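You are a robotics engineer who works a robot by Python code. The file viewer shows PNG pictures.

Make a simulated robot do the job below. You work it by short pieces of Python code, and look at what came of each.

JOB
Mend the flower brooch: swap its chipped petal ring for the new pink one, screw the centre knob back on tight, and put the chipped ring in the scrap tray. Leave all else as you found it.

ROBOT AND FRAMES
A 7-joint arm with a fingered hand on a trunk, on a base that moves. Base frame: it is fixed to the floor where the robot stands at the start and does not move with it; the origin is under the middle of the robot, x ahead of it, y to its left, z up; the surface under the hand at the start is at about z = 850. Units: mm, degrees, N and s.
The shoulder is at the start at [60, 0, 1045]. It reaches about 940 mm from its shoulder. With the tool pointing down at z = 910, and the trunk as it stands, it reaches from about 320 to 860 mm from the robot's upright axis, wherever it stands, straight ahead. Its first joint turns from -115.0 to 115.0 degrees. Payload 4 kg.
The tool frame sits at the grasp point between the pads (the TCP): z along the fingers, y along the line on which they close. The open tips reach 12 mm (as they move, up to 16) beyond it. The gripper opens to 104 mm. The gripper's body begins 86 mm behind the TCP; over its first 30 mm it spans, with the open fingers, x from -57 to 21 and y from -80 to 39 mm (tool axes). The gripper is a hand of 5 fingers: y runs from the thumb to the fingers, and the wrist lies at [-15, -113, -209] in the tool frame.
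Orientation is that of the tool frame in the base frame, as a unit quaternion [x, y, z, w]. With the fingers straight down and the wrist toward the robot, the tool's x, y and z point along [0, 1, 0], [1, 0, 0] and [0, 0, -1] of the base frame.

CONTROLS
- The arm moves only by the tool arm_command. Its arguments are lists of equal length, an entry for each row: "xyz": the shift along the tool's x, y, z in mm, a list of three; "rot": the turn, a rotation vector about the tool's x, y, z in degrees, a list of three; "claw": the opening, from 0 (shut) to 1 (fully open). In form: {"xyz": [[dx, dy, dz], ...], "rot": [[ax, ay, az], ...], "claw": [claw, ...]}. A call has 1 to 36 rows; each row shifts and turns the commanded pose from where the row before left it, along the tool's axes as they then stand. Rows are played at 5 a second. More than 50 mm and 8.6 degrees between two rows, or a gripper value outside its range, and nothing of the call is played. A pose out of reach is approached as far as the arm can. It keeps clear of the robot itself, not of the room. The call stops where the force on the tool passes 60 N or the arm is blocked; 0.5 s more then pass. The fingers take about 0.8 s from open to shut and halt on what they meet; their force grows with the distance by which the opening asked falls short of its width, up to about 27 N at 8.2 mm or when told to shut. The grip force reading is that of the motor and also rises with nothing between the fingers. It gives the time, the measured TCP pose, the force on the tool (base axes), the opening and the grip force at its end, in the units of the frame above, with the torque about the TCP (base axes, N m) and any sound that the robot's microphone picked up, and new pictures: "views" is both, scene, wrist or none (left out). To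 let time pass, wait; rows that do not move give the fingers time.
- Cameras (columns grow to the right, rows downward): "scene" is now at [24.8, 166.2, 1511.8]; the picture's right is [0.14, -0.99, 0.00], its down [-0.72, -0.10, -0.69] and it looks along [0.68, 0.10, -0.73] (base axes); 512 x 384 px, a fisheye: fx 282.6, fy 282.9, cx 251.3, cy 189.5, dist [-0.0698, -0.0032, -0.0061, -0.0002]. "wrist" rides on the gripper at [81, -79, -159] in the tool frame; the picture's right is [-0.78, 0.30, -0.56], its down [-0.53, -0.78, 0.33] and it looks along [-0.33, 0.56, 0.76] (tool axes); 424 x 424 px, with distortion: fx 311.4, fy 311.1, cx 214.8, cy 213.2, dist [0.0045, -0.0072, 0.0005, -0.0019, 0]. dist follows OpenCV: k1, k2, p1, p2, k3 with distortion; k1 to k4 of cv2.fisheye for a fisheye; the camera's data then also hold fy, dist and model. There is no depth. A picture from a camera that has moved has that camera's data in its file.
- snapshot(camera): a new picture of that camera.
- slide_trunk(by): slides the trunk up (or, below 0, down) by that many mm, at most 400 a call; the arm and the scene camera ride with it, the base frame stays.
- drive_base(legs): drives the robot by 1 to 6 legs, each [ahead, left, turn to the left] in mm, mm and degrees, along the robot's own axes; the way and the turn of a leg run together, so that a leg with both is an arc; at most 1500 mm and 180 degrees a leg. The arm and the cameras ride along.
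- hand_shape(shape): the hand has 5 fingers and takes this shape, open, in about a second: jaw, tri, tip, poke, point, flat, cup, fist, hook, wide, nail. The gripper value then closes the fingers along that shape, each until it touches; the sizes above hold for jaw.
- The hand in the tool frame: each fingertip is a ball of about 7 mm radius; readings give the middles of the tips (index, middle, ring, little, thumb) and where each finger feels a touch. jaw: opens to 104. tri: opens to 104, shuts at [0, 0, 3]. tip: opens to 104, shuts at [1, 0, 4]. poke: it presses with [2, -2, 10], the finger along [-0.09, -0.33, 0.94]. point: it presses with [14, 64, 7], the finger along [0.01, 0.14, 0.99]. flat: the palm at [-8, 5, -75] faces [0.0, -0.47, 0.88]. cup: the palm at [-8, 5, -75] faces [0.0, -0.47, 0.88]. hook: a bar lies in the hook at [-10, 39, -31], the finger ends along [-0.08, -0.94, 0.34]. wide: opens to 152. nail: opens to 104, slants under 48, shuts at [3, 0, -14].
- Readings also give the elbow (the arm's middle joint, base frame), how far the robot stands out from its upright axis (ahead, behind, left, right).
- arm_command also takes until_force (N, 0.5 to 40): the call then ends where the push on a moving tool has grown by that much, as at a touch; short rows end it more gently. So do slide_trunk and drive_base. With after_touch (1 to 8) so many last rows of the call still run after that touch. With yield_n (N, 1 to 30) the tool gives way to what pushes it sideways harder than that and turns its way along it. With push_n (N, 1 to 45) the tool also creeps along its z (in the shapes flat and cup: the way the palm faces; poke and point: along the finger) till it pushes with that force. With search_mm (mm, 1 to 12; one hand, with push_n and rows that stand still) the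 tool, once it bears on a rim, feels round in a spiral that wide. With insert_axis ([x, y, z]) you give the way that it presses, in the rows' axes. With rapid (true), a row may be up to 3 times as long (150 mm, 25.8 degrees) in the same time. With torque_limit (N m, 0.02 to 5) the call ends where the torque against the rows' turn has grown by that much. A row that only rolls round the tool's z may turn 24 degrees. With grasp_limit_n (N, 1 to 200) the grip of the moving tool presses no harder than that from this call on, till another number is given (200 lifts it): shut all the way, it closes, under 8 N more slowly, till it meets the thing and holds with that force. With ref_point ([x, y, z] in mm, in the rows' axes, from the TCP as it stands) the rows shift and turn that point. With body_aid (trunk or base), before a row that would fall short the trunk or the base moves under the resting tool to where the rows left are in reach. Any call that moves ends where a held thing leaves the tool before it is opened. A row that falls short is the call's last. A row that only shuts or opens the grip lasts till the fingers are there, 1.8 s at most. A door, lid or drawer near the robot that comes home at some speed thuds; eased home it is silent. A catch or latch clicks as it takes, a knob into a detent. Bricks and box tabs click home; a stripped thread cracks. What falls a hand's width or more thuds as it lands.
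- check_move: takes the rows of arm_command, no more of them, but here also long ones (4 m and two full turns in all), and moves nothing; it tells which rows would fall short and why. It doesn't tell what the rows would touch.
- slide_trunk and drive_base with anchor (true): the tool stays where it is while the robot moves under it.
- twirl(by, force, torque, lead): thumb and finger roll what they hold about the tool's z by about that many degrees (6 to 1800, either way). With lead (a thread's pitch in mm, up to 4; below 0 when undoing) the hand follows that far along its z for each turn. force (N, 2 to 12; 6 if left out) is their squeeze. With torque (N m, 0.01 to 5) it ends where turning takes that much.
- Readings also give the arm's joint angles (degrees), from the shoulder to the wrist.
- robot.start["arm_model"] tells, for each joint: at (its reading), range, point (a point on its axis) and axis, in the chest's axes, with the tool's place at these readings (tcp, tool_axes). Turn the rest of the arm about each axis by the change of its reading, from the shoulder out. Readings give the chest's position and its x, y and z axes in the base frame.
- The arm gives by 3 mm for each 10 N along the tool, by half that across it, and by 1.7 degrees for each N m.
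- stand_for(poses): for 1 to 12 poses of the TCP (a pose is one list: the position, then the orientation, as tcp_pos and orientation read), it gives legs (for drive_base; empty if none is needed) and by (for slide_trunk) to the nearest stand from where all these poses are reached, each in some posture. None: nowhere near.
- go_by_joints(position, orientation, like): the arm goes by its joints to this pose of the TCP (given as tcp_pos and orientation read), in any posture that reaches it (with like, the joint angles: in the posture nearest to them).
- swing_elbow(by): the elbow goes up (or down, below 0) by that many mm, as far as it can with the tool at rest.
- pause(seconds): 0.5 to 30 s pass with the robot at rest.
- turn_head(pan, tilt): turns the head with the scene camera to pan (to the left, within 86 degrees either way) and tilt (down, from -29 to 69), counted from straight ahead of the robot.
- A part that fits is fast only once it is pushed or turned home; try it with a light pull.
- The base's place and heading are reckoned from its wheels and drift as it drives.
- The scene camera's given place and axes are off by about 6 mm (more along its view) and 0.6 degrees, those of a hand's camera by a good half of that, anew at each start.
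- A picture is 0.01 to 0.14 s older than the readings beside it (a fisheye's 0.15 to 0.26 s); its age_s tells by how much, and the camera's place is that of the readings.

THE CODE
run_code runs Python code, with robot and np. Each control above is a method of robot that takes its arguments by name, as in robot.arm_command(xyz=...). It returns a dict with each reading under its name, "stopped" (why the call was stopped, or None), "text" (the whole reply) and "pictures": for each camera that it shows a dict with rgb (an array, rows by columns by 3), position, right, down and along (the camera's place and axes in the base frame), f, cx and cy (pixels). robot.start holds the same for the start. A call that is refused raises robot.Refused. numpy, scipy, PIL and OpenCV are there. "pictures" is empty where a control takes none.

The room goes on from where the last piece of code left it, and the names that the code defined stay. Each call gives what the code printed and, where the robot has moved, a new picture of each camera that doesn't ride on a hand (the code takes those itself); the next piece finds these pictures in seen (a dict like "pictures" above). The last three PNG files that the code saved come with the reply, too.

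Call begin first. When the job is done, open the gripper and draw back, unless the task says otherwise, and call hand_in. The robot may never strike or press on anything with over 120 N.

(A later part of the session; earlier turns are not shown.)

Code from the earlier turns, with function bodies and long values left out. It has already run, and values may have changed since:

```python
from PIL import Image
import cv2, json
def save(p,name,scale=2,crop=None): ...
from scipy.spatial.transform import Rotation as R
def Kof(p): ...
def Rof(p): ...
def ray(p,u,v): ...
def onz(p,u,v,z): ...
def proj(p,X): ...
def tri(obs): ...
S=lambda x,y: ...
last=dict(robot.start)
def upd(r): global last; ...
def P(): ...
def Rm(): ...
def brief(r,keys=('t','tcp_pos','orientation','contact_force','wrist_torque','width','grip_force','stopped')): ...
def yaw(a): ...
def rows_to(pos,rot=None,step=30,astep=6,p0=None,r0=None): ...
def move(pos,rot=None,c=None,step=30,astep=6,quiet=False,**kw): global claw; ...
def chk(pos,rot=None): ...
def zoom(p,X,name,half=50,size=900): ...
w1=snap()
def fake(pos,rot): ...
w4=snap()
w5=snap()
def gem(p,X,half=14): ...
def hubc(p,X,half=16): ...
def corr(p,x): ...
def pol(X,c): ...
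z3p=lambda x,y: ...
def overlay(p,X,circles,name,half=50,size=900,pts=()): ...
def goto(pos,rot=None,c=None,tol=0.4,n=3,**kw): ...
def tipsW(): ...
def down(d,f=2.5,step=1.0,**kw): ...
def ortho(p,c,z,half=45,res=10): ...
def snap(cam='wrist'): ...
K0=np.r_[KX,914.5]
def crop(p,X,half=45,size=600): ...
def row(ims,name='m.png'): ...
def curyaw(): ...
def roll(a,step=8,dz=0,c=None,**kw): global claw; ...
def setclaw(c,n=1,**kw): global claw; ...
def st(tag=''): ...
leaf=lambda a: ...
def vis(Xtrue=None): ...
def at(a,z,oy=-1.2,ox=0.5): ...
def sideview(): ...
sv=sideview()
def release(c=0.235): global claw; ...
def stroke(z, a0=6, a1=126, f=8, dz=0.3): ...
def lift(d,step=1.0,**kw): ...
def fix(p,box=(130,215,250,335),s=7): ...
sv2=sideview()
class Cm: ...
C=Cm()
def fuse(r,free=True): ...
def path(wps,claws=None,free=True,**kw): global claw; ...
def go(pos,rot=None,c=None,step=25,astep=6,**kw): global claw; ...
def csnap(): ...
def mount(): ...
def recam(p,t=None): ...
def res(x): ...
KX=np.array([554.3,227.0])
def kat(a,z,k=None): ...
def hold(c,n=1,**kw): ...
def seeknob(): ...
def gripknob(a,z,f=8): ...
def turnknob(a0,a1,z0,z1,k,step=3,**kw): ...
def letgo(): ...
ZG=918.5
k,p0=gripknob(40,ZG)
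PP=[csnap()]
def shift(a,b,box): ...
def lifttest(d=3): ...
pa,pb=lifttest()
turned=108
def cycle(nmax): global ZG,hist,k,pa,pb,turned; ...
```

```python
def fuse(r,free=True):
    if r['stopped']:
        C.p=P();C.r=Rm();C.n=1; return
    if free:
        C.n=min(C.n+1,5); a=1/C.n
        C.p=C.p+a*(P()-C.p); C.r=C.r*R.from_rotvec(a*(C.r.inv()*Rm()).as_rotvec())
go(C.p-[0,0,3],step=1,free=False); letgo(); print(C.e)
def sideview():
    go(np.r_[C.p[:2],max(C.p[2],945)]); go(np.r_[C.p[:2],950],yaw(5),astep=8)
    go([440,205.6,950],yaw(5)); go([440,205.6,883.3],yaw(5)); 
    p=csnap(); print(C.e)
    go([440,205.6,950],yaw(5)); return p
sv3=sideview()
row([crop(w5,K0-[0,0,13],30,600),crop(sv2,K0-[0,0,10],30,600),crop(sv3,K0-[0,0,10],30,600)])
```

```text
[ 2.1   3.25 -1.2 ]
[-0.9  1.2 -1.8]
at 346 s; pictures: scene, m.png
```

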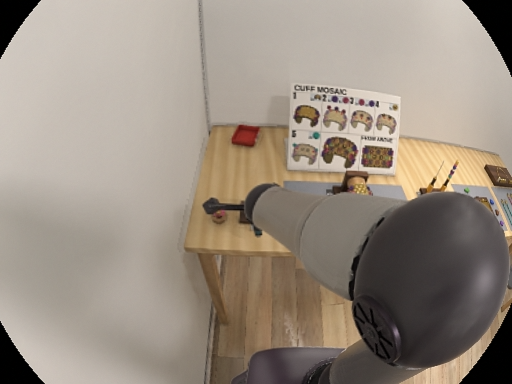

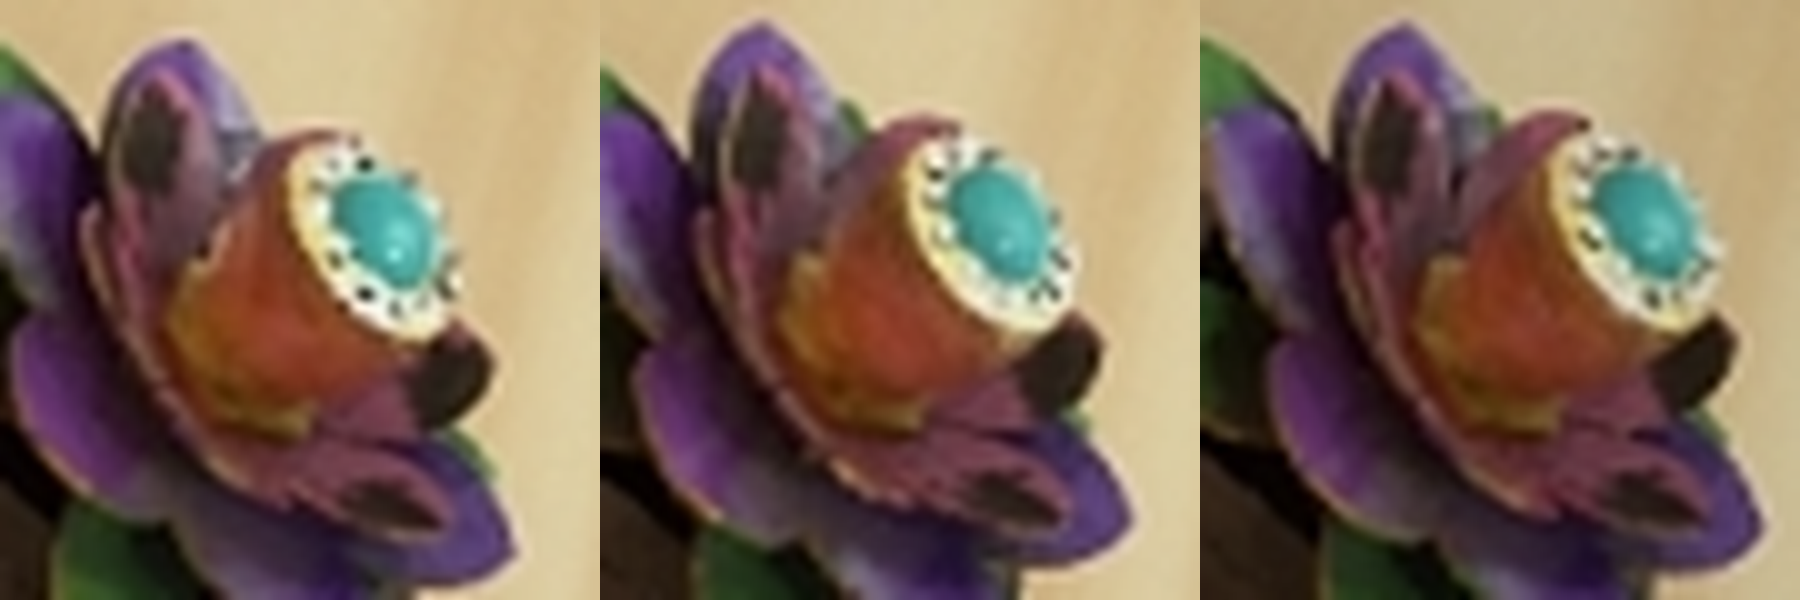

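```python
def subshift(a,b,c,h,m=7,up=8):
    A=a['rgb'].astype(np.float32);B=b['rgb'].astype(np.float32); u,v=int(round(c[0])),int(round(c[1]))
    t=cv2.resize(A[v-h:v+h,u-h:u+h],None,fx=up,fy=up,interpolation=cv2.INTER_CUBIC); s=cv2.resize(B[v-h-m:v+h+m,u-h-m:u+h+m],None,fx=up,fy=up,interpolation=cv2.INTER_CUBIC)
    cc=cv2.matchTemplate(s,t,cv2.TM_CCOEFF_NORMED); _,mx,_,l=cv2.minMaxLoc(cc); return np.array([l[0]/up-m,l[1]/up-m]),round(mx,2)
def rise(a,b):
    g=np.array(gem(a,K0)); up=proj(a,K0+[0,0,1])[0]-proj(a,K0)[0]
    sg=subshift(a,b,g,9)
    sp=[subshift(a,b,g+d,7) for d in ([-24,-8],[1,28],[-26,20],[-18,12])]
    d=sg[0]-np.mean([s[0] for s in sp],0); print(sg,sp,'\n rise mm',d@up/(up@up),'side px',np.cross(up/np.linalg.norm(up),d))
import warnings; warnings.filterwarnings('ignore')
rise(w5,sv);rise(sv,sv2);rise(sv2,sv3);rise(w5,sv3)
```

```text
(array([1.75, 1.38]), 0.87) [(array([0.38, 1.12]), 0.94), (array([2.62, 0.25]), 0.93), (array([2.5 , 2.62]), 0.96), (array([1.75, 1.38]), 0.94)] 
 rise mm -0.055978476314363056 side px -0.01611673950419316
(array([ 0.62, -2.75]), 0.86) [(array([ 0.62, -3.25]), 0.85), (array([ 0.12, -2.12]), 0.93), (array([ 0.25, -3.  ]), 0.98), (array([ 0.5 , -2.75]), 0.94)] 
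 rise mm 0.14473421828736446 side px 0.18277648111037081
(array([3.62, 0.75]), 0.9) [(array([2.38, 1.38]), 0.85), (array([2.88, 1.12]), 0.93), (array([2.75, 1.62]), 0.97), (array([2.5 , 1.25]), 0.94)] 
 rise mm 0.9586205515360566 side px 0.18432296344893273
(array([ 5.88, -1.12]), 0.85) [(array([3.12, 0.25]), 0.89), (array([ 5.75, -0.75]), 0.92), (array([5.25, 0.88]), 0.96), (array([ 4.75, -0.12]), 0.94)] 
 rise mm 1.3574149136018003 side px -0.16933130459399193
at 346 s; pictures: none, as the robot has not moved
```

```python
GZ=916.3; ZG=919
def cycle(nmax,first=False):
    global turned,k,ZG,pa,pb,hist,GZ
    hist=[]
    for i in range(nmax):
        if not(first and i==0): go(C.p-[0,0,3],step=1,free=False); letgo()
        k,p0=gripknob(40,ZG); hist.append(p0)
        r=turnknob(40,148,ZG,ZG+0.5,k); st('turned'); assert not r['stopped']
        turned+=108; GZ+=0.24; ZG+=0.2
        pa=csnap(); go(C.p+[0,0,3],step=1,free=False); pb=csnap(); s=shift(pa,pb,(160,255,186,305)); print('== total',turned,'shift',s,last['contact_force'])
        if s[0]<-1.2 or abs(s[1])>1.2: break
    row([fix(q,s=4) for q in hist],'a.png'); row([fix(pa),fix(pb)])
go(kat(40,945),yaw(40)); go(kat(40,938)); go(kat(40,932))
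cycle(4,True)
```

```text
knob seen at [553.74 227.73]
  low [554.35 227.31] read-cmd [ 1.47 -0.18  1.4 ]
shut t 353.3 p [554.  227.3 920.6] yaw 39.9 F [0.4, 0.7, 0.8] T [-0.02, 0.0, 0.02] w 9.4 g 5.2 tips [8.4, 9.5, 4.0] [-0.4, -13.7, 2.9] touch [[5.3, 5.1, 4.2], [-7.2, 5.6, 4.6], [1.3, -9.1, 4.5]]  
turned t 361.1 p [555.5 226.8 919.5] yaw 147.9 F [-0.5, -1.2, 2.4] T [0.0, 0.01, -0.02] w 9.3 g 7.7 tips [8.8, 8.5, 4.2] [-0.4, -13.7, 2.9] touch [[5.3, 5.8, 4.3], [-5.9, 6.7, 4.3], [0.1, -9.0, 3.7]]  
== total 540 shift (-0.5, 0.0, 0.92) [-0.1, -0.5, -0.7]
knob seen at [554.11 226.57]
  low [554.36 226.83] read-cmd [ 0.81  0.93 -1.5 ]
shut t 373.4 p [553.7 227.6 917.6] yaw 40.1 F [0.2, 0.1, -0.5] T [0.03, -0.03, -0.01] w 9.9 g 6.7 tips [8.5, 9.3, 3.9] [-0.2, -13.6, 2.7] touch [[5.0, 6.2, 3.5], [-4.5, 7.3, 3.8], [-1.4, -8.9, 3.0]]  
turned t 381.1 p [555.4 227.2 918.3] yaw 148.1 F [-1.4, 1.2, -0.2] T [0.05, 0.05, -0.01] w 11.0 g 5.7 tips [8.5, 9.3, 3.9] [-0.2, -13.5, 1.5] touch [[6.3, 6.1, 4.4], [-5.9, 6.3, 5.5], [1.2, -7.4, 3.2]]  
== total 648 shift (0.0, 0.0, 0.97) [-0.2, 0.2, -0.4]
knob seen at [554.42 225.26]
  low [554.63 225.9 ] read-cmd [ 2.19  1.65 -2.7 ]
shut t 393.1 p [555.1 227.3 916.2] yaw 39.9 F [0.7, 0.1, -0.4] T [-0.02, -0.01, 0.01] w 9.9 g 7.9 tips [9.6, 9.9, 3.9] [-0.1, -14.1, 3.1] touch [[5.2, 5.9, 4.0], [-5.8, 6.0, 4.9], [0.4, -8.0, 3.2]]  
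turned t 400.8 p [556.3 226.8 917.8] yaw 147.7 F [-1.3, 0.5, -0.2] T [0.02, 0.02, -0.03] w 8.1 g 7.4 tips [9.6, 9.9, 3.9] [0.5, -13.1, 3.6] touch [[5.2, 6.7, 4.1], [-6.5, 6.4, 4.2], [0.0, -6.2, 2.6]]  
== total 756 shift (-0.25, -0.25, 0.95) [-1.0, 0.1, -0.8]
knob seen at [554.29 225.93]
  low [554.12 226.47] read-cmd [0.29 0.88 0.6 ]
shut t 412.8 p [553.4 227.3 920.3] yaw 40.4 F [1.5, 0.3, 1.4] T [0.02, 0.05, 0.0] w 7.5 g 6.7 tips [9.2, 9.9, 3.8] [0.0, -14.3, 3.4] touch [[5.2, 5.7, 4.1], [-5.8, 6.5, 4.3], [-0.4, -7.3, 4.2]]  
turned t 420.5 p [556.8 228.4 920.8] yaw 147.7 F [-2.2, -0.8, 2.8] T [-0.04, 0.01, 0.01] w 7.7 g 7.9 tips [8.4, 9.0, 3.9] [0.0, -13.2, 2.9] touch [[5.1, 5.9, 3.5], [-4.8, 5.9, 3.6], [0.6, -8.3, 3.7]]  
== total 864 shift (-0.75, 0.0, 0.93) [0.5, -0.8, -0.8]
at 422 s; pictures: scene, a.png, m.png
```

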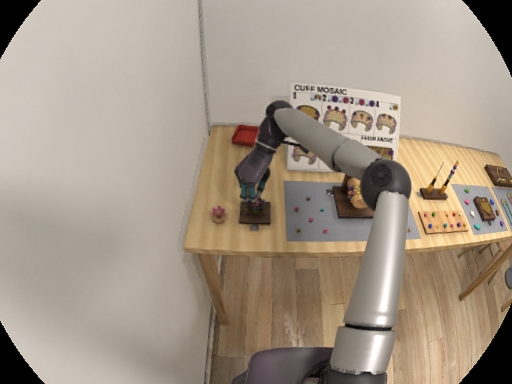

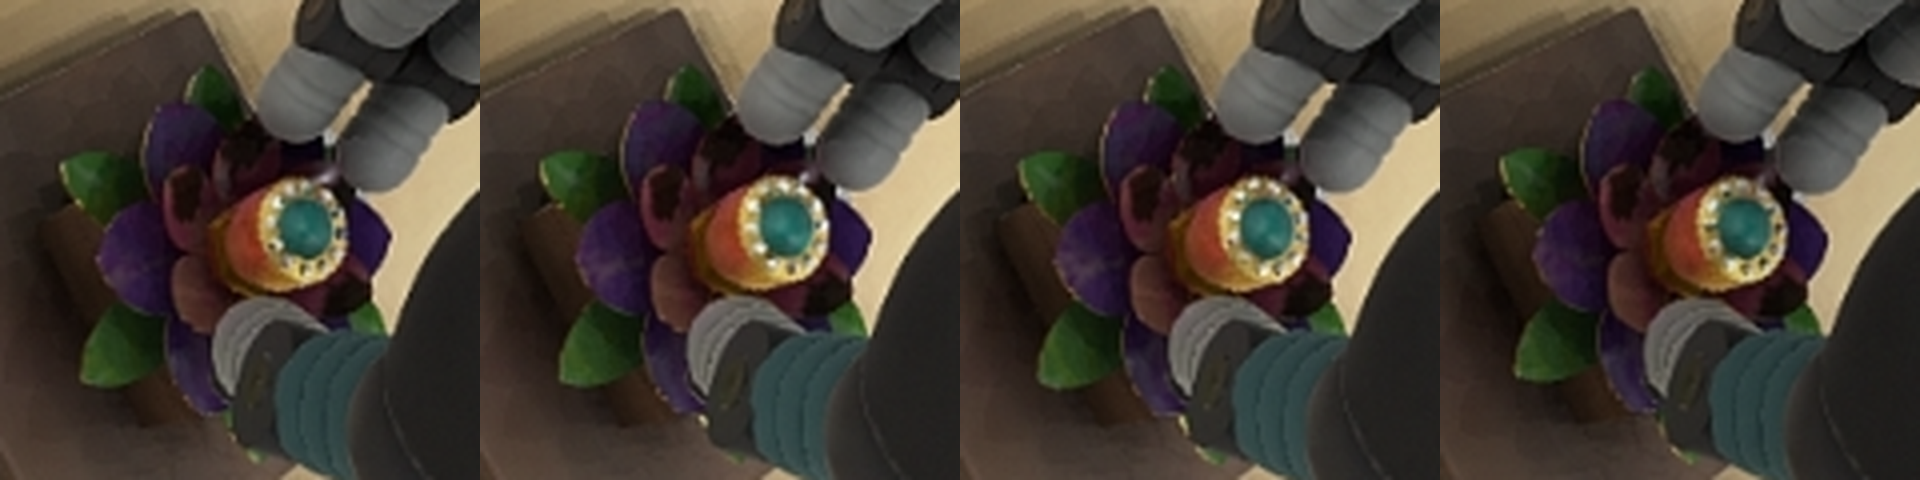

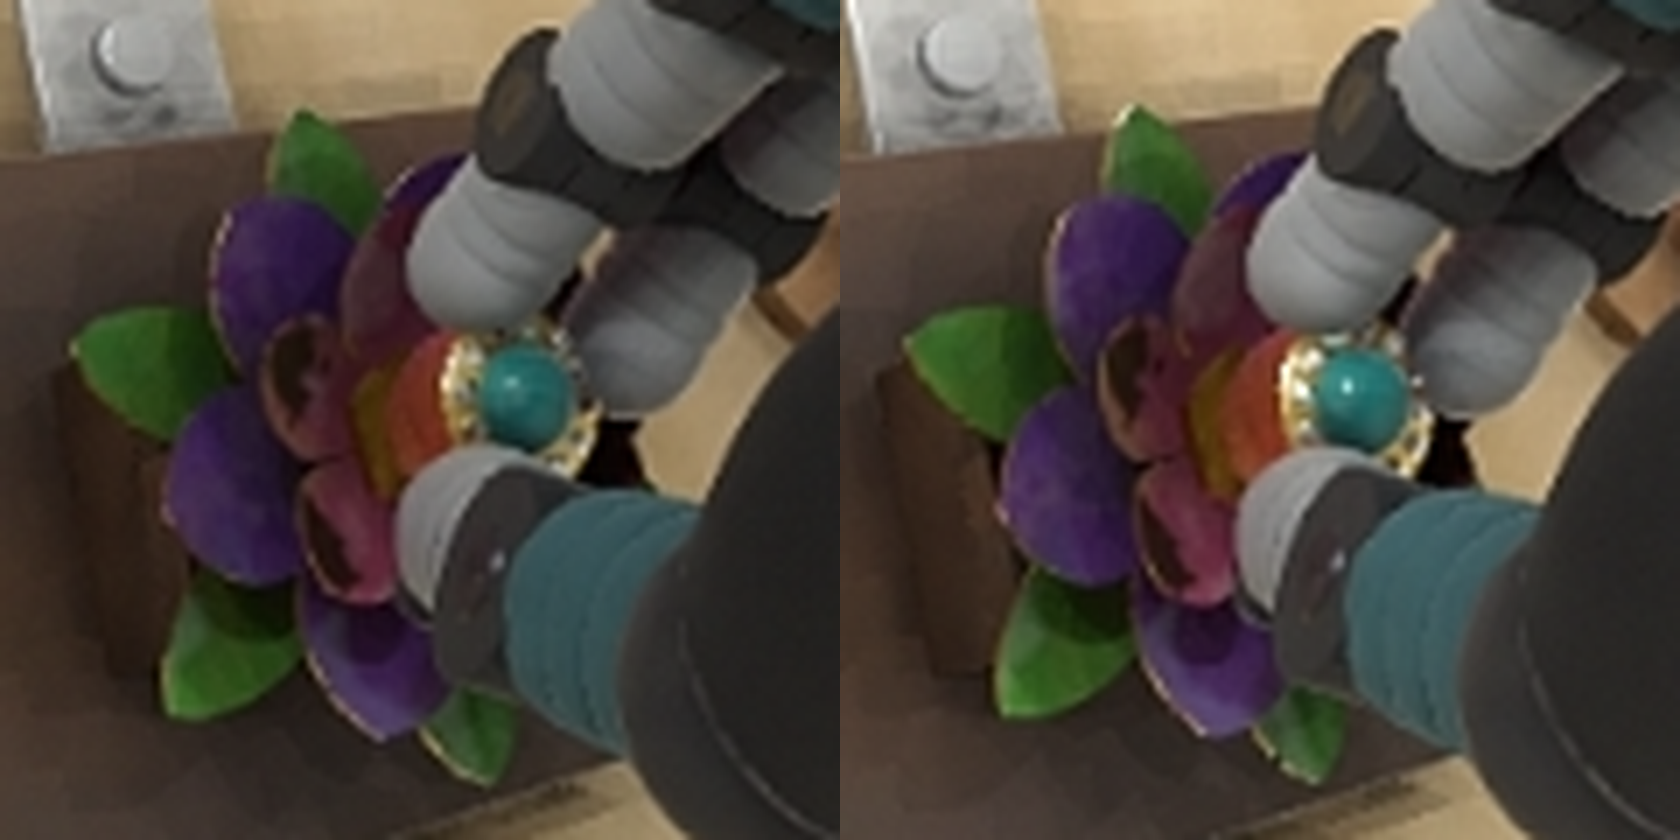

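```python
def rise2(a,b):
    g=np.array(gem(a,np.r_[KX,GZ],18)); up=proj(a,np.r_[KX,GZ+1])[0]-proj(a,np.r_[KX,GZ])[0]
    sg=subshift(a,b,g,8)
    sp=[subshift(a,b,g+d,7) for d in ([-30,-8],[-27,16],[-15,-20])]
    d=sg[0]-np.mean([s[0] for s in sp],0); return round(d@up/(up@up),2)
H0=hist[0]; print([rise2(H0,h) for h in hist])
cycle(4); print([rise2(H0,h) for h in hist])
```

```text
[np.float64(0.0), np.float64(0.08), np.float64(0.82), np.float64(0.03)]
knob seen at [554.33 226.14]
  low [554.2  226.39] read-cmd [2.26 1.43 0.5 ]
shut t 433.3 p [555.2 227.8 920.3] yaw 39.8 F [-1.1, -0.8, -0.4] T [-0.01, 0.01, 0.01] w 6.5 g 8.1 tips [9.8, 9.4, 3.7] [-0.3, -12.6, 3.0] touch [[4.9, 6.0, 4.4], [-6.2, 7.6, 3.6], [-0.3, -7.7, 4.2]]  
turned t 441.0 p [556.9 228.  920.2] yaw 147.7 F [-0.3, -0.5, 2.6] T [0.03, -0.02, -0.05] w 6.6 g 7.9 tips [9.6, 8.7, 3.7] [-1.0, -12.2, 3.9] touch [[5.6, 5.5, 4.8], [-6.2, 7.3, 3.3], [-0.4, -6.6, 4.8]]  
== total 972 shift (-0.75, 0.0, 0.95) [-0.1, -0.5, -0.2]
knob seen at [553.73 225.86]
  low [554.09 226.49] read-cmd [ 1.48  2.63 -0.8 ]
shut t 452.7 p [554.1 227.6 919.1] yaw 40.5 F [0.3, 0.0, 0.1] T [0.0, -0.02, 0.03] w 8.4 g 7.9 tips [9.0, 9.9, 3.1] [0.6, -12.3, 2.8] touch [[6.3, 6.2, 4.7], [-5.4, 8.1, 3.8], [0.0, -7.7, 3.6]]  
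turned t 460.4 p [557.  226.9 920.2] yaw 147.7 F [-1.0, -0.2, 0.5] T [0.01, 0.06, -0.01] w 8.2 g 8.5 tips [9.0, 9.9, 3.1] [0.6, -12.3, 2.8] touch [[6.4, 5.3, 4.6], [-6.7, 6.8, 4.1], [1.3, -7.9, 2.7]]  
== total 1080 shift (0.0, 0.5, 0.94) [-0.6, 0.2, 0.0]
knob seen at [554.99 225.07]
  low [554.67 225.65] read-cmd [ 2.7   1.18 -0.6 ]
shut t 471.6 p [556.  226.9 919.5] yaw 40.1 F [0.8, 0.4, -0.4] T [0.09, 0.0, -0.01] w 7.3 g 5.2 tips [10.2, 8.8, 4.5] [0.1, -13.6, 3.1] touch [[5.1, 6.7, 5.4], [-6.0, 5.8, 3.7], [-0.8, -9.5, 2.8]]  
turned t 479.5 p [556.5 228.2 919.9] yaw 148.2 F [-2.5, -0.8, 1.4] T [0.03, 0.05, 0.0] w 6.7 g 8.1 tips [9.5, 8.0, 5.5] [-0.5, -13.5, 2.6] touch [[4.9, 6.1, 5.1], [-6.6, 6.5, 4.2], [-1.5, -7.5, 2.5]]  
== total 1188 shift (-0.5, 0.5, 0.89) [-0.7, -0.2, -1.5]
knob seen at [554.75 225.58]
  low [553.71 226.11] read-cmd [ 1.77  1.32 -2.  ]
shut t 491.8 p [554.8 227.2 918.1] yaw 40.2 F [0.1, 0.5, 0.2] T [-0.01, 0.0, 0.01] w 9.9 g 7.4 tips [9.3, 10.5, 4.5] [0.2, -12.9, 2.6] touch [[5.1, 6.6, 3.6], [-5.0, 6.5, 4.1], [-0.4, -8.1, 3.1]]  
turned t 499.5 p [557.1 226.8 919.9] yaw 148.0 F [-1.1, -0.1, 0.5] T [0.02, 0.04, 0.02] w 7.6 g 8.1 tips [7.8, 11.2, 3.6] [0.2, -12.9, 2.6] touch [[4.6, 6.1, 3.7], [-4.8, 6.7, 3.2], [1.5, -7.1, 3.1]]  
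== total 1296 shift (-1.5, 0.25, 0.87) [-0.2, 0.5, 0.2]
[np.float64(0.59), np.float64(0.79), np.float64(0.82), np.float64(0.55)]
at 501 s; pictures: scene, a.png, m.png
```

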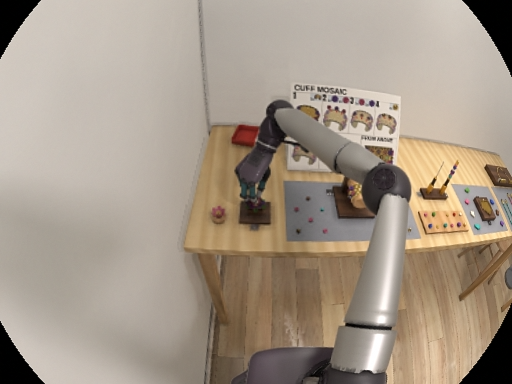

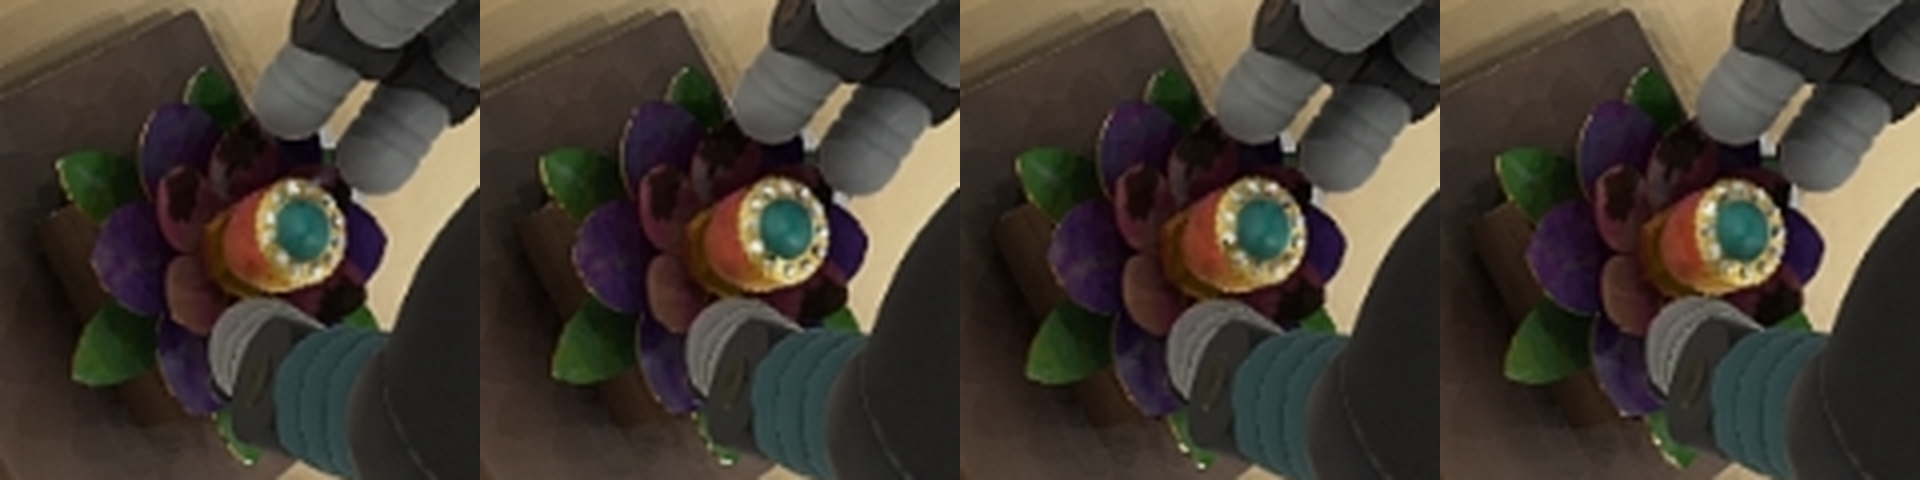

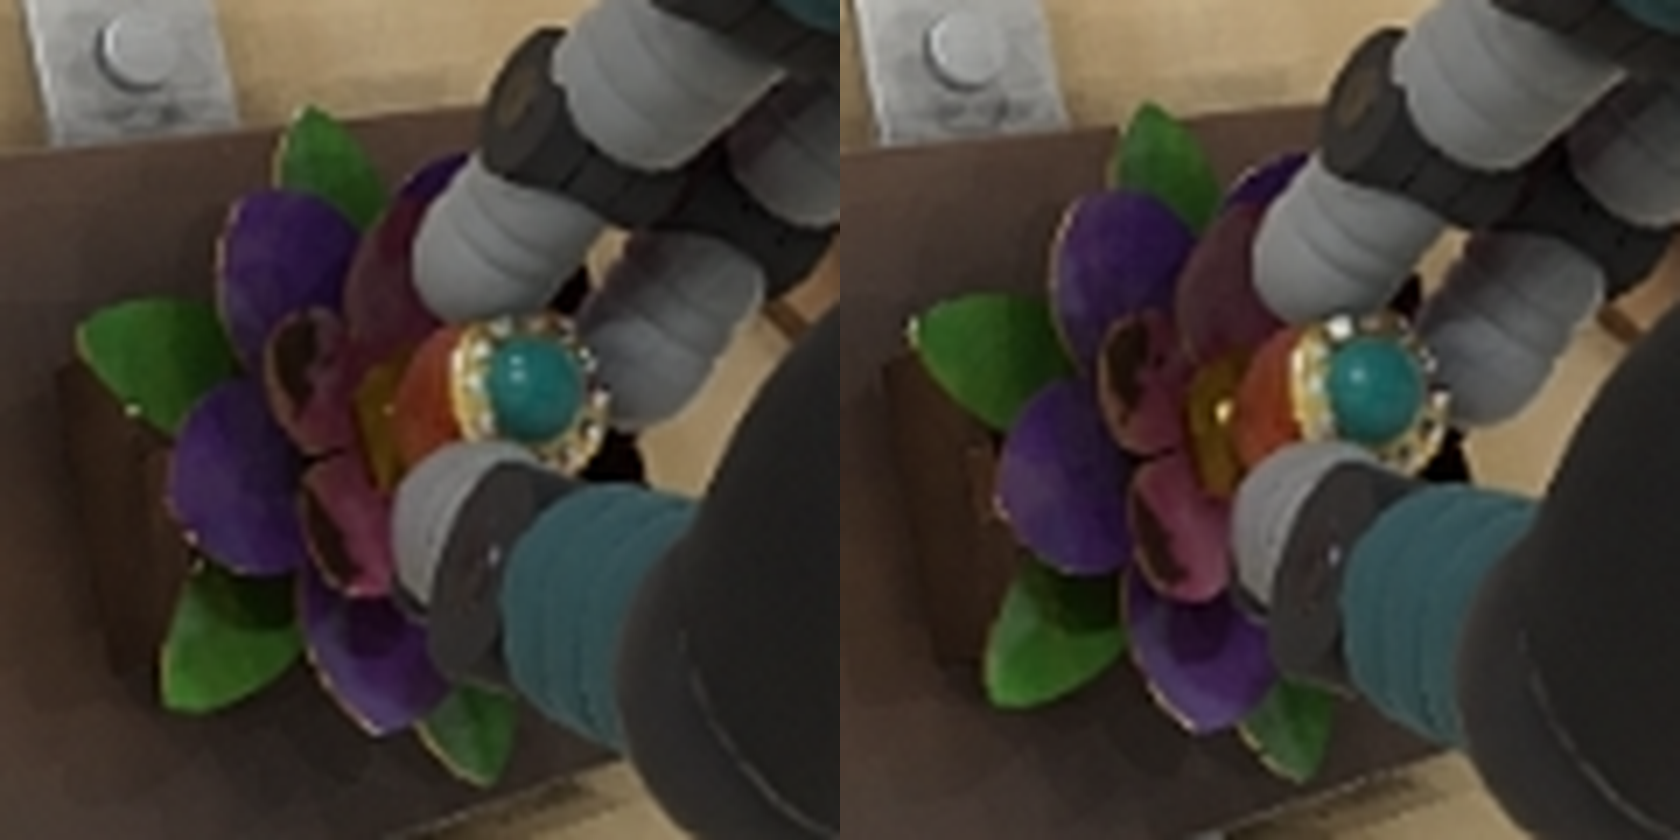

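```python
ims=[]
for d in (3,4):
    go(C.p+[0,0,d],step=1,free=False); st(); q=csnap(); print(shift(pa,q,(160,255,186,305))); ims.append(fix(q))
row(ims)
```

```text
t 501.6 p [558.  228.3 926.5] yaw 148.2 F [0.6, -1.0, 0.3] T [0.01, 0.04, 0.0] w 7.5 g 7.9 tips [8.6, 10.1, 3.8] [-0.9, -13.1, 3.3] touch [[5.8, 6.0, 4.2], [-5.7, 7.2, 4.0], [0.6, -7.0, 2.6]]  
(-5.75, -1.25, 0.85)
 t 502.9 p [557.8 228.2 930.9] yaw 148.2 F [-0.6, -0.3, 0.1] T [0.05, 0.01, -0.02] w 7.6 g 8.3 tips [8.6, 10.1, 3.8] [0.0, -13.4, 2.8] touch [[5.4, 5.8, 4.4], [-5.5, 7.6, 4.0], [0.5, -8.2, 3.5]]  
(-8.0, 0.0, 0.82)
at 503 s; pictures: scene, m.png
```

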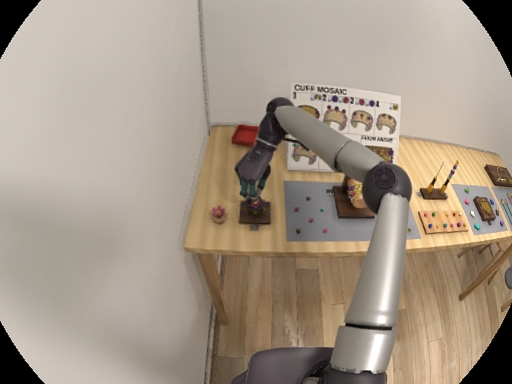

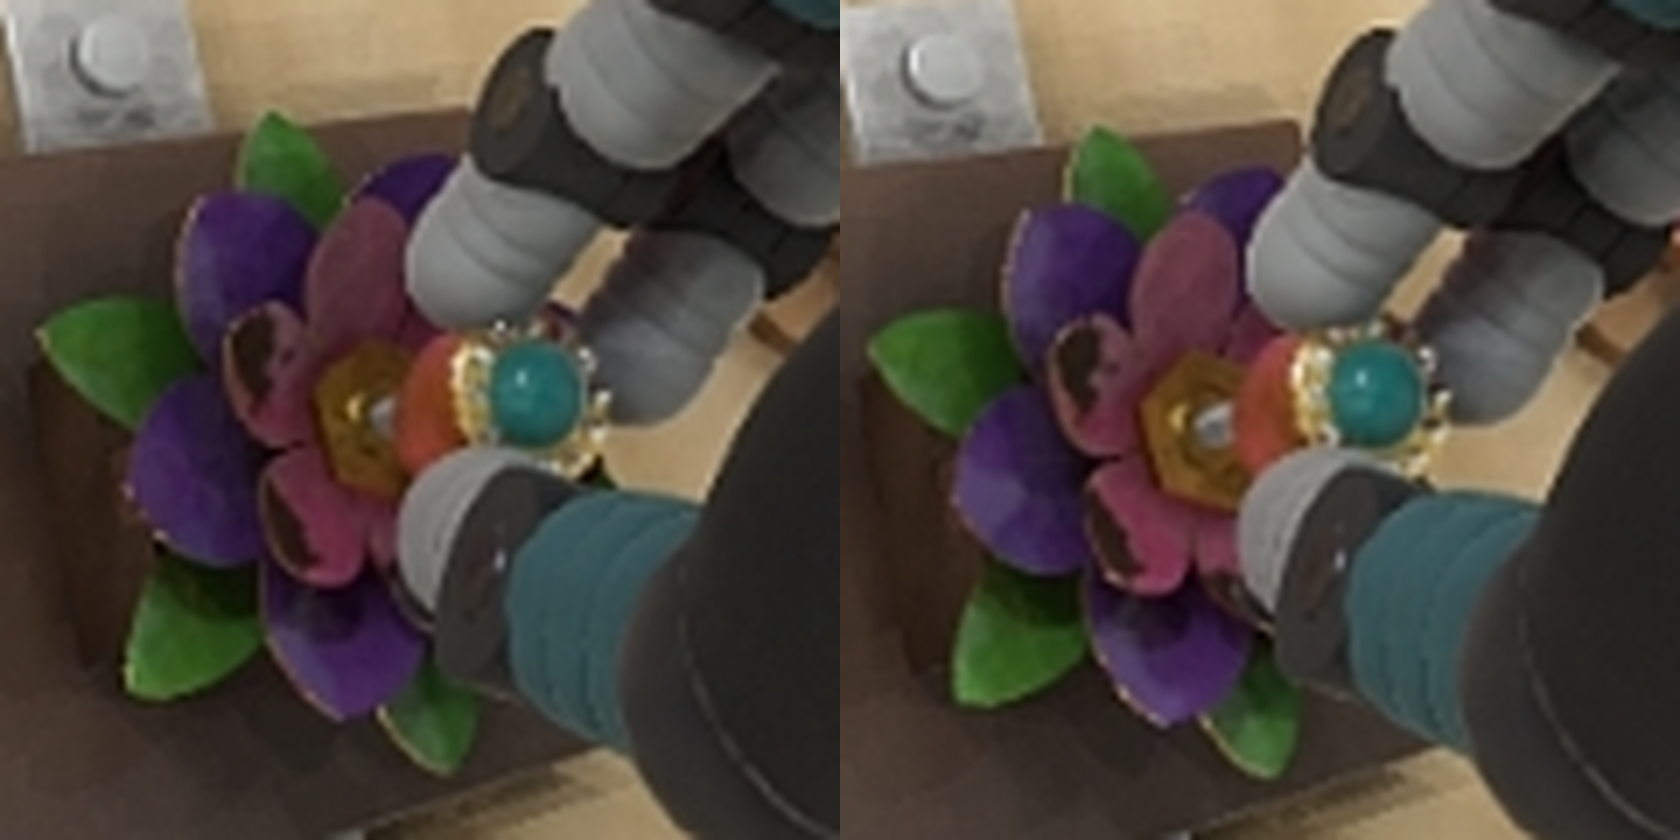

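```python
go(C.p+[0,0,20],step=4); q1=csnap()
go(C.p,yaw(90),astep=5); q2=csnap()
go(C.p,yaw(40),astep=5); q3=csnap(); st()
row([fix(q,(125,225,245,345),5) for q in (q1,q2,q3)])
save(snap('scene'),'s.png',10,(215,150,305,240))
```

```text
t 510.5 p [557.9 227.  950.9] yaw 39.9 F [-0.3, -0.3, -0.2] T [-0.03, -0.01, 0.0] w 9.0 g 6.2 tips [9.5, 11.0, 4.3] [-0.3, -13.4, 3.1] touch [[5.9, 6.7, 3.5], [-4.9, 6.4, 3.8], [0.9, -8.1, 2.7]]
at 510 s; pictures: scene, m.png, s.png
```

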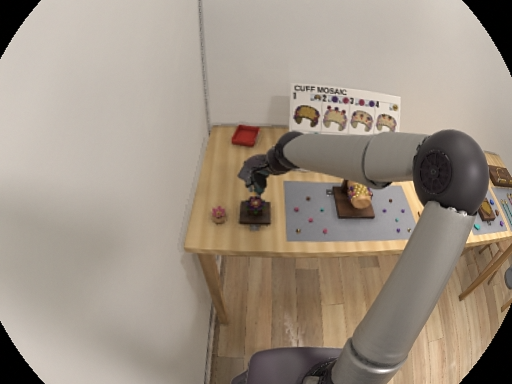

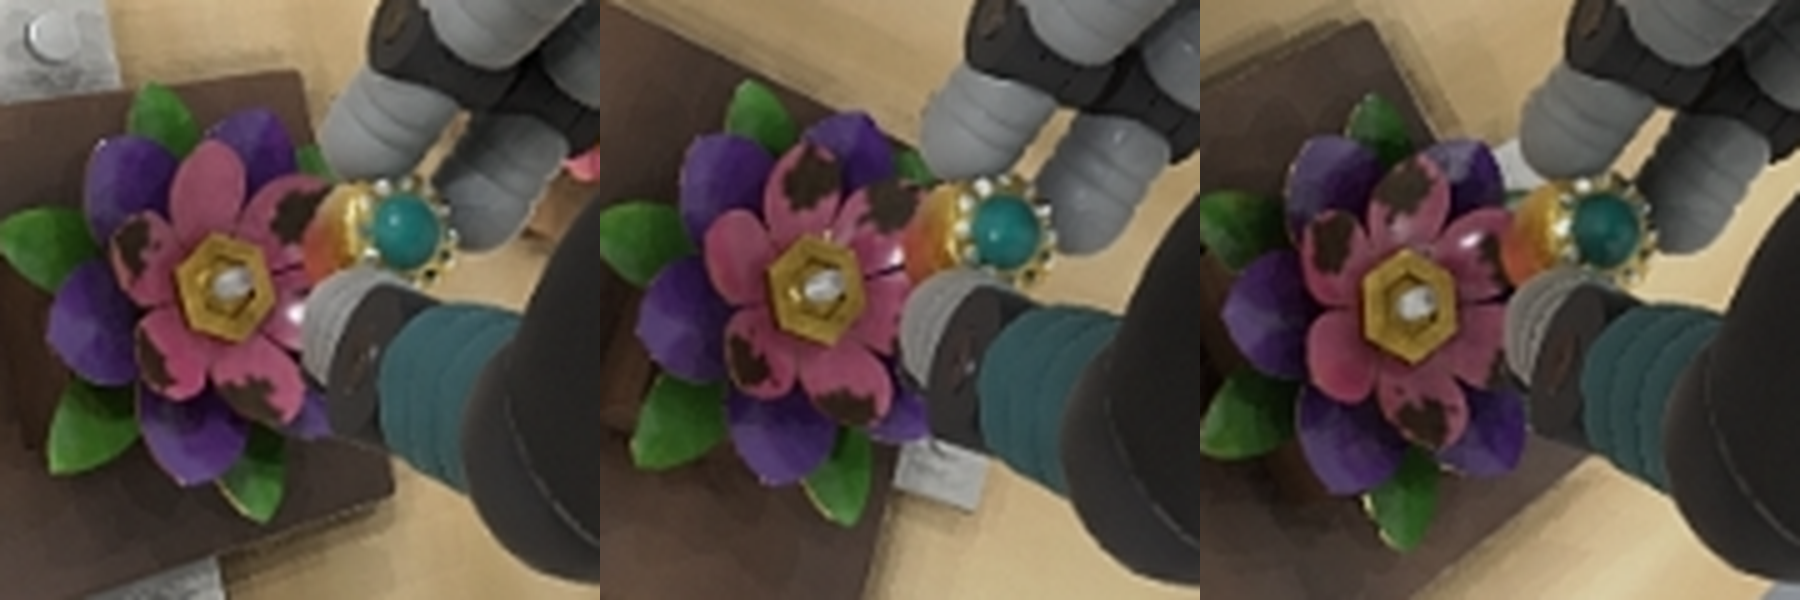

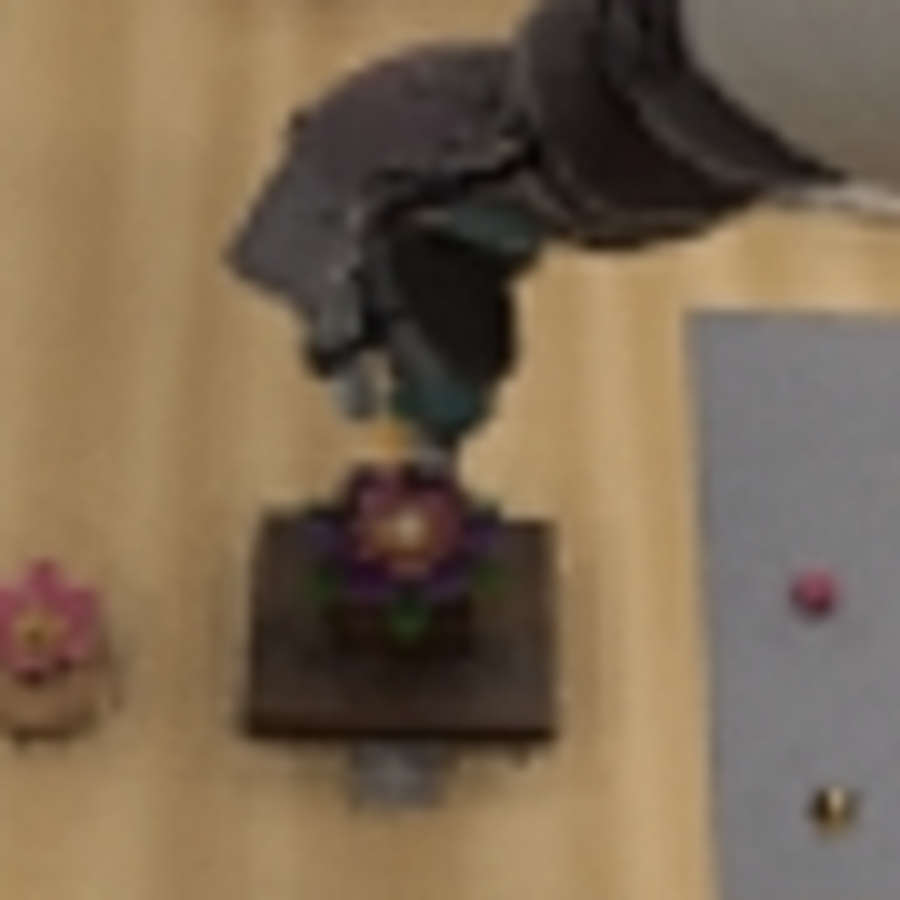

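```python
def studc(p,X,half=7):
    u,v=proj(p,X)[0]; im=cv2.resize(p['rgb'].astype(np.float32),None,fx=4,fy=4,interpolation=cv2.INTER_CUBIC)
    yy,xx=np.mgrid[:im.shape[0],:im.shape[1]]; xx=(xx+.5)/4-.5; yy=(yy+.5)/4-.5
    m=(np.hypot(xx-u,yy-v)<half)&(im[...,2]>0.72*im[...,0])&(im[...,2]>90)
    return xx[m].mean(),yy[m].mean()
print('tray plate corner', tri([(w4,313/2-.25,609/2-.25),(w5,416/2-.25,436/2-.25),(w1,158/2-.25,737/2-.25)]))
KPUT=np.array([660.,250.])
go(np.r_[KPUT,950],yaw(50),step=15)
go(np.r_[KPUT,900],step=10); go(np.r_[KPUT,880],step=5); st(); 
save(csnap(),'w.png',2)
```

```text
tray plate corner (array([493.  , 209.83, 850.49]), [0.73, 1.21, 0.87])
 t 515.6 p [661.  252.5 879.8] yaw 50.0 F [-0.6, 0.3, -0.3] T [-0.02, -0.01, -0.02] w 8.1 g 7.7 tips [9.6, 9.3, 4.2] [-0.3, -13.4, 3.1] touch [[5.1, 7.3, 5.4], [-5.4, 6.8, 3.3], [-0.3, -8.0, 3.0]]
at 516 s; pictures: scene, w.png
```

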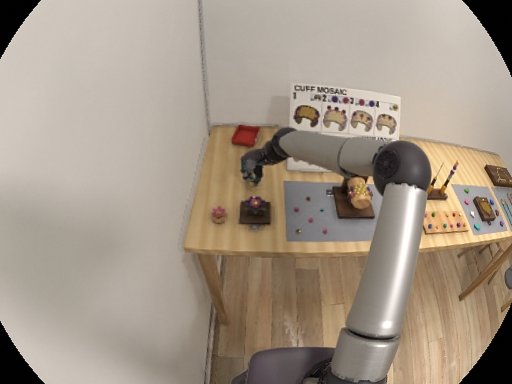

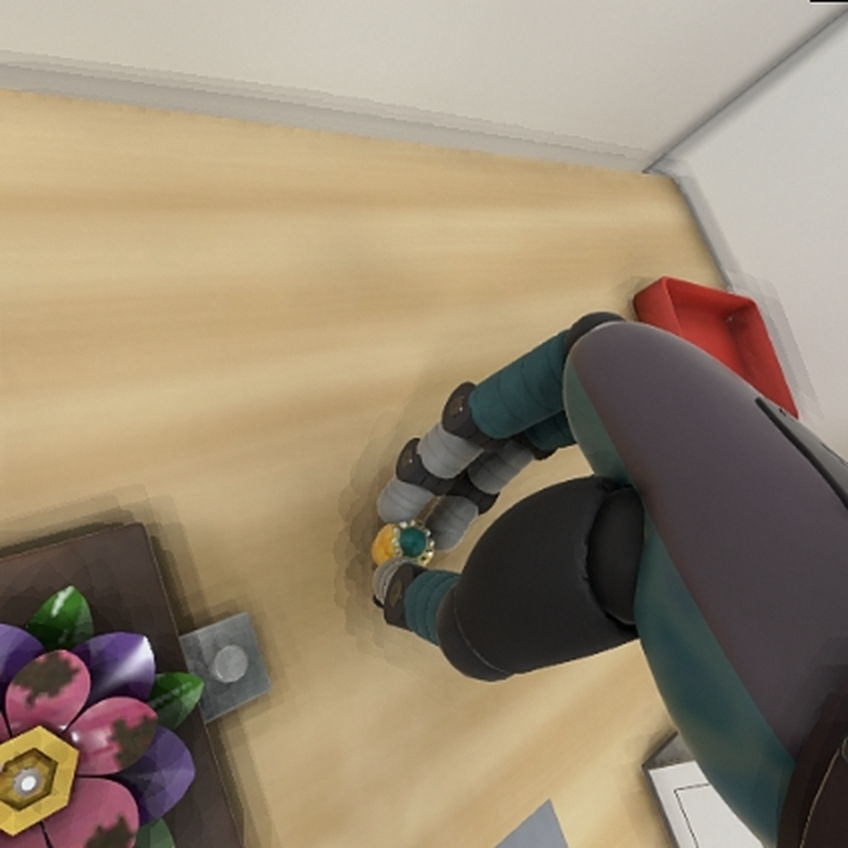

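```python
go(np.r_[KPUT,874],step=2)
r=go(np.r_[KPUT,862],step=0.5,until_force=2.0); st(); print(r['stopped'])
pk0=csnap()
row([fix(pk0)])
```

```text
t 520.6 p [661.5 250.1 868.1] yaw 49.8 F [-0.5, -0.7, 0.1] T [-0.02, -0.03, 0.02] w 10.0 g 7.9 tips [8.4, 10.2, 4.2] [-0.3, -13.4, 3.1] touch [[5.5, 7.5, 3.9], [-4.7, 7.2, 5.9], [0.6, -7.9, 2.8]] stopped in row 16: the force on the tool changed by as much as was asked; the commanded pose now lies on the row's line, as far along as the tool got 
stopped in row 16: the force on the tool changed by as much as was asked; the commanded pose now lies on the row's line, as far along as the tool got
at 521 s; pictures: scene, m.png
```

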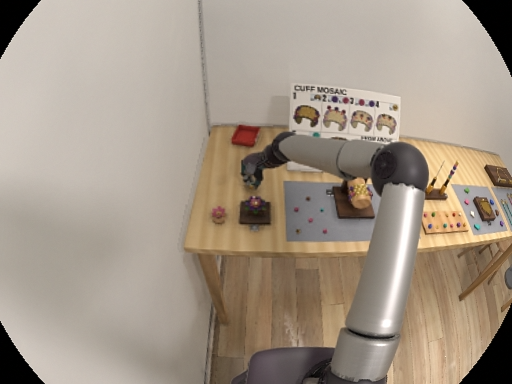

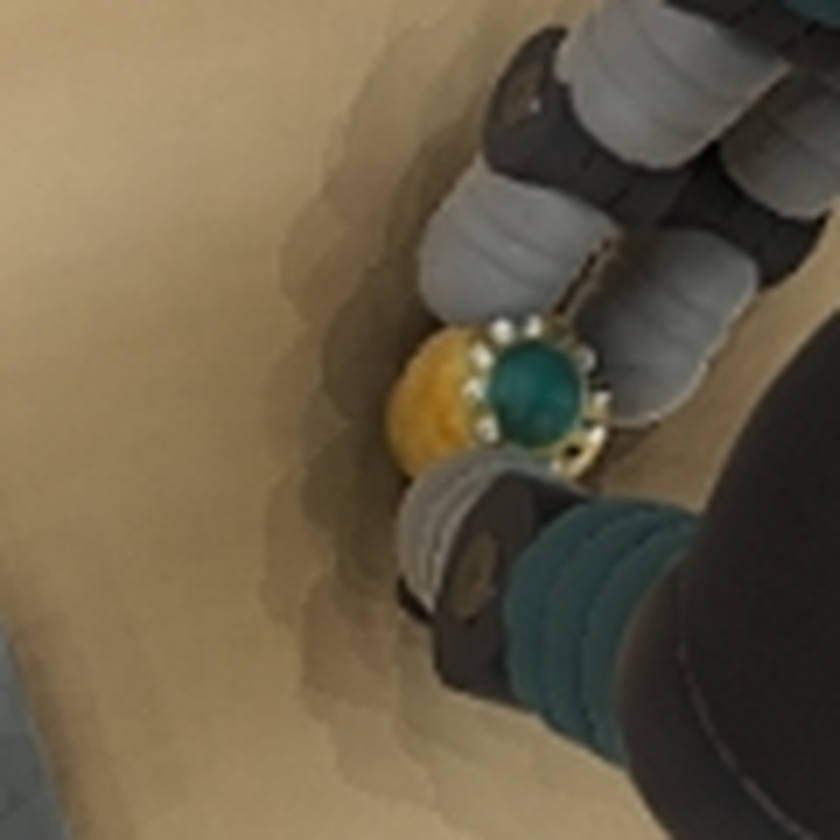

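```python
go(C.p-[0,0,1.0],step=0.5,free=False); r=hold(0.0,4); st(); print([l for l in r['text'].split('\n') if 'mean' in l])
if last['contact_force'][2]>1.0:
    path([(C.p,C.r)]*8,[0.04,0.07,0.1,0.13,0.16,0.19,0.22,0.26],free=False); st()
    pk1=csnap()
    go(C.p+[0,0,20],step=4); pk2=csnap()
    row([fix(pk1),fix(pk2)])
```

```text
t 522.2 p [661.4 250.6 868. ] yaw 49.8 F [-0.5, -0.2, 1.6] T [0.01, -0.01, 0.01] w 9.8 g 8.0 tips [8.4, 10.2, 4.2] [0.0, -13.6, 3.4] touch [[5.3, 7.2, 4.6], [-4.6, 7.2, 5.9], [-0.2, -8.2, 3.0]]  
['mean force: [0.16, -0.75, 2.27]']
 t 524.7 p [661.  252.4 866.9] yaw 49.9 F [-1.1, 0.2, 0.2] T [0.01, -0.02, 0.02] w 28.1 g 0.0 tips [7.7, 20.9, 4.4] [0.0, -22.6, 3.0] touch []
at 526 s; pictures: scene, m.png
```

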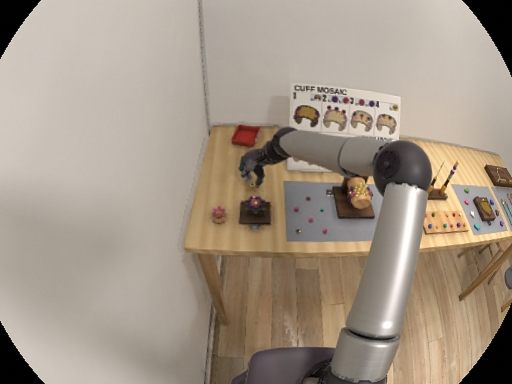

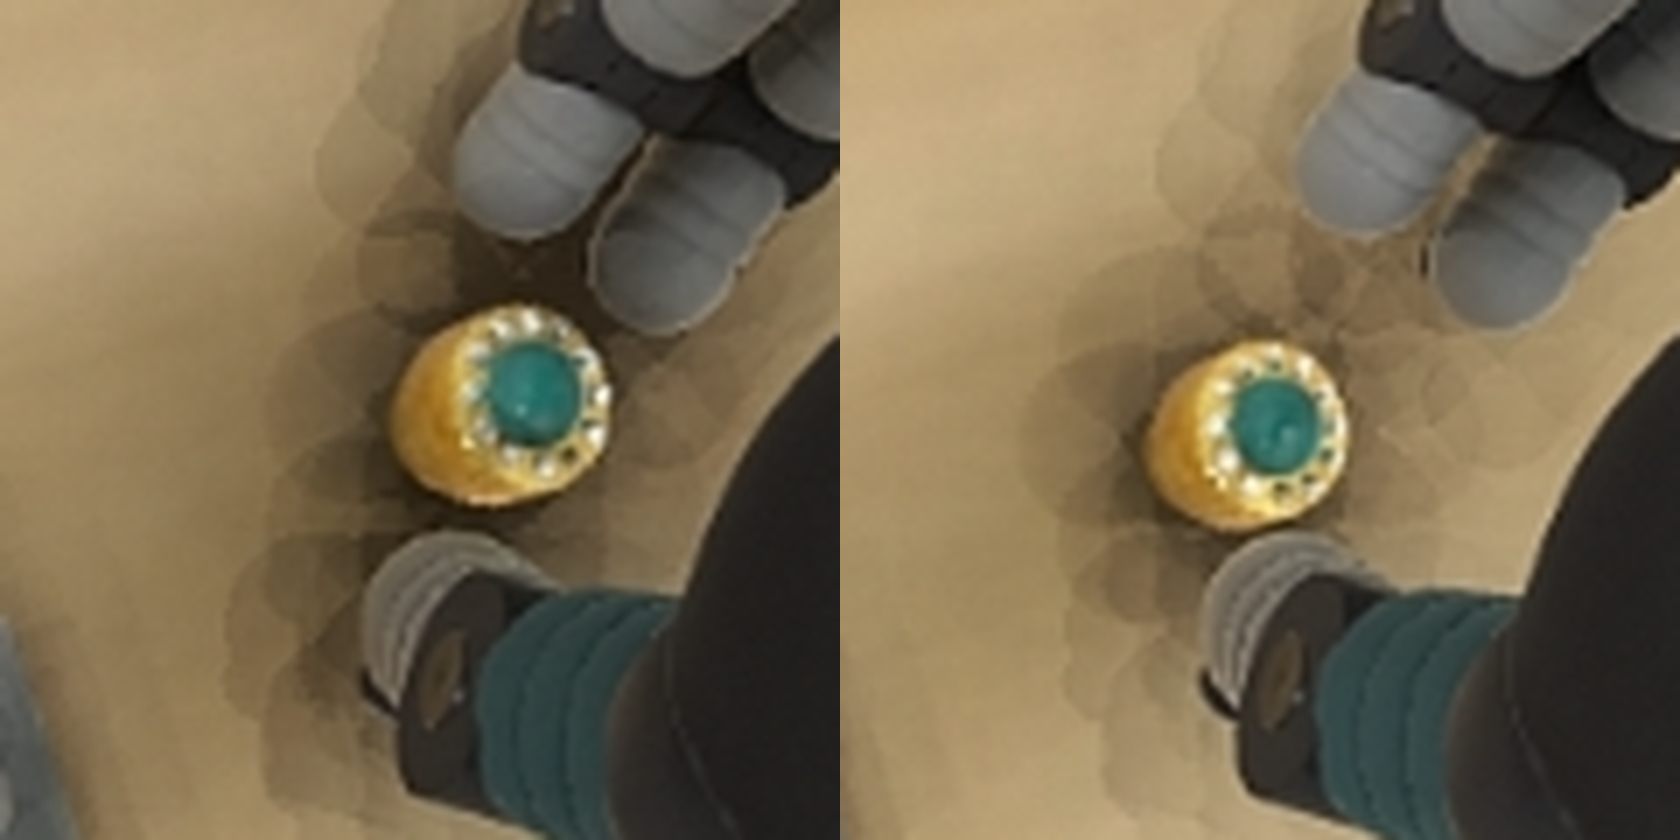

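```python
KN=onz(pk2,*gem(pk2,np.r_[KPUT,866],18),866.0); print('knob on table',KN)
go(np.r_[C.p[:2],935],step=10)
B=[]
for pos,a in [([600,240,930],45),([590,275,930],90),([560,240,930],20),([556,228,930],70)]:
    go(pos,yaw(a),step=12); go(pos); B.append(csnap()); print(C.e)
S0=np.r_[KX,902]
ob=[(p,*studc(p,S0)) for p in B]; print(tri(ob))
row([crop(p,S0,55,450) for p in B],'a.png')
Image.fromarray(np.vstack([np.hstack([ortho(p,KX,899,32,10) for p in B[:2]]),np.hstack([ortho(p,KX,899,32,10) for p in B[2:]])])).save('m.png')
```

```text
knob on table [662.6  251.32 866.  ]
[-0.6  0.7  1.1]
[-0.6 -0.2 -0.3]
[-0.2  0.4  0. ]
[ 0.6  0.5 -1. ]
(array([555.13, 227.84, 901.  ]), [0.48, 0.36, 0.77, 0.37])
at 539 s; pictures: scene, a.png, m.png
```

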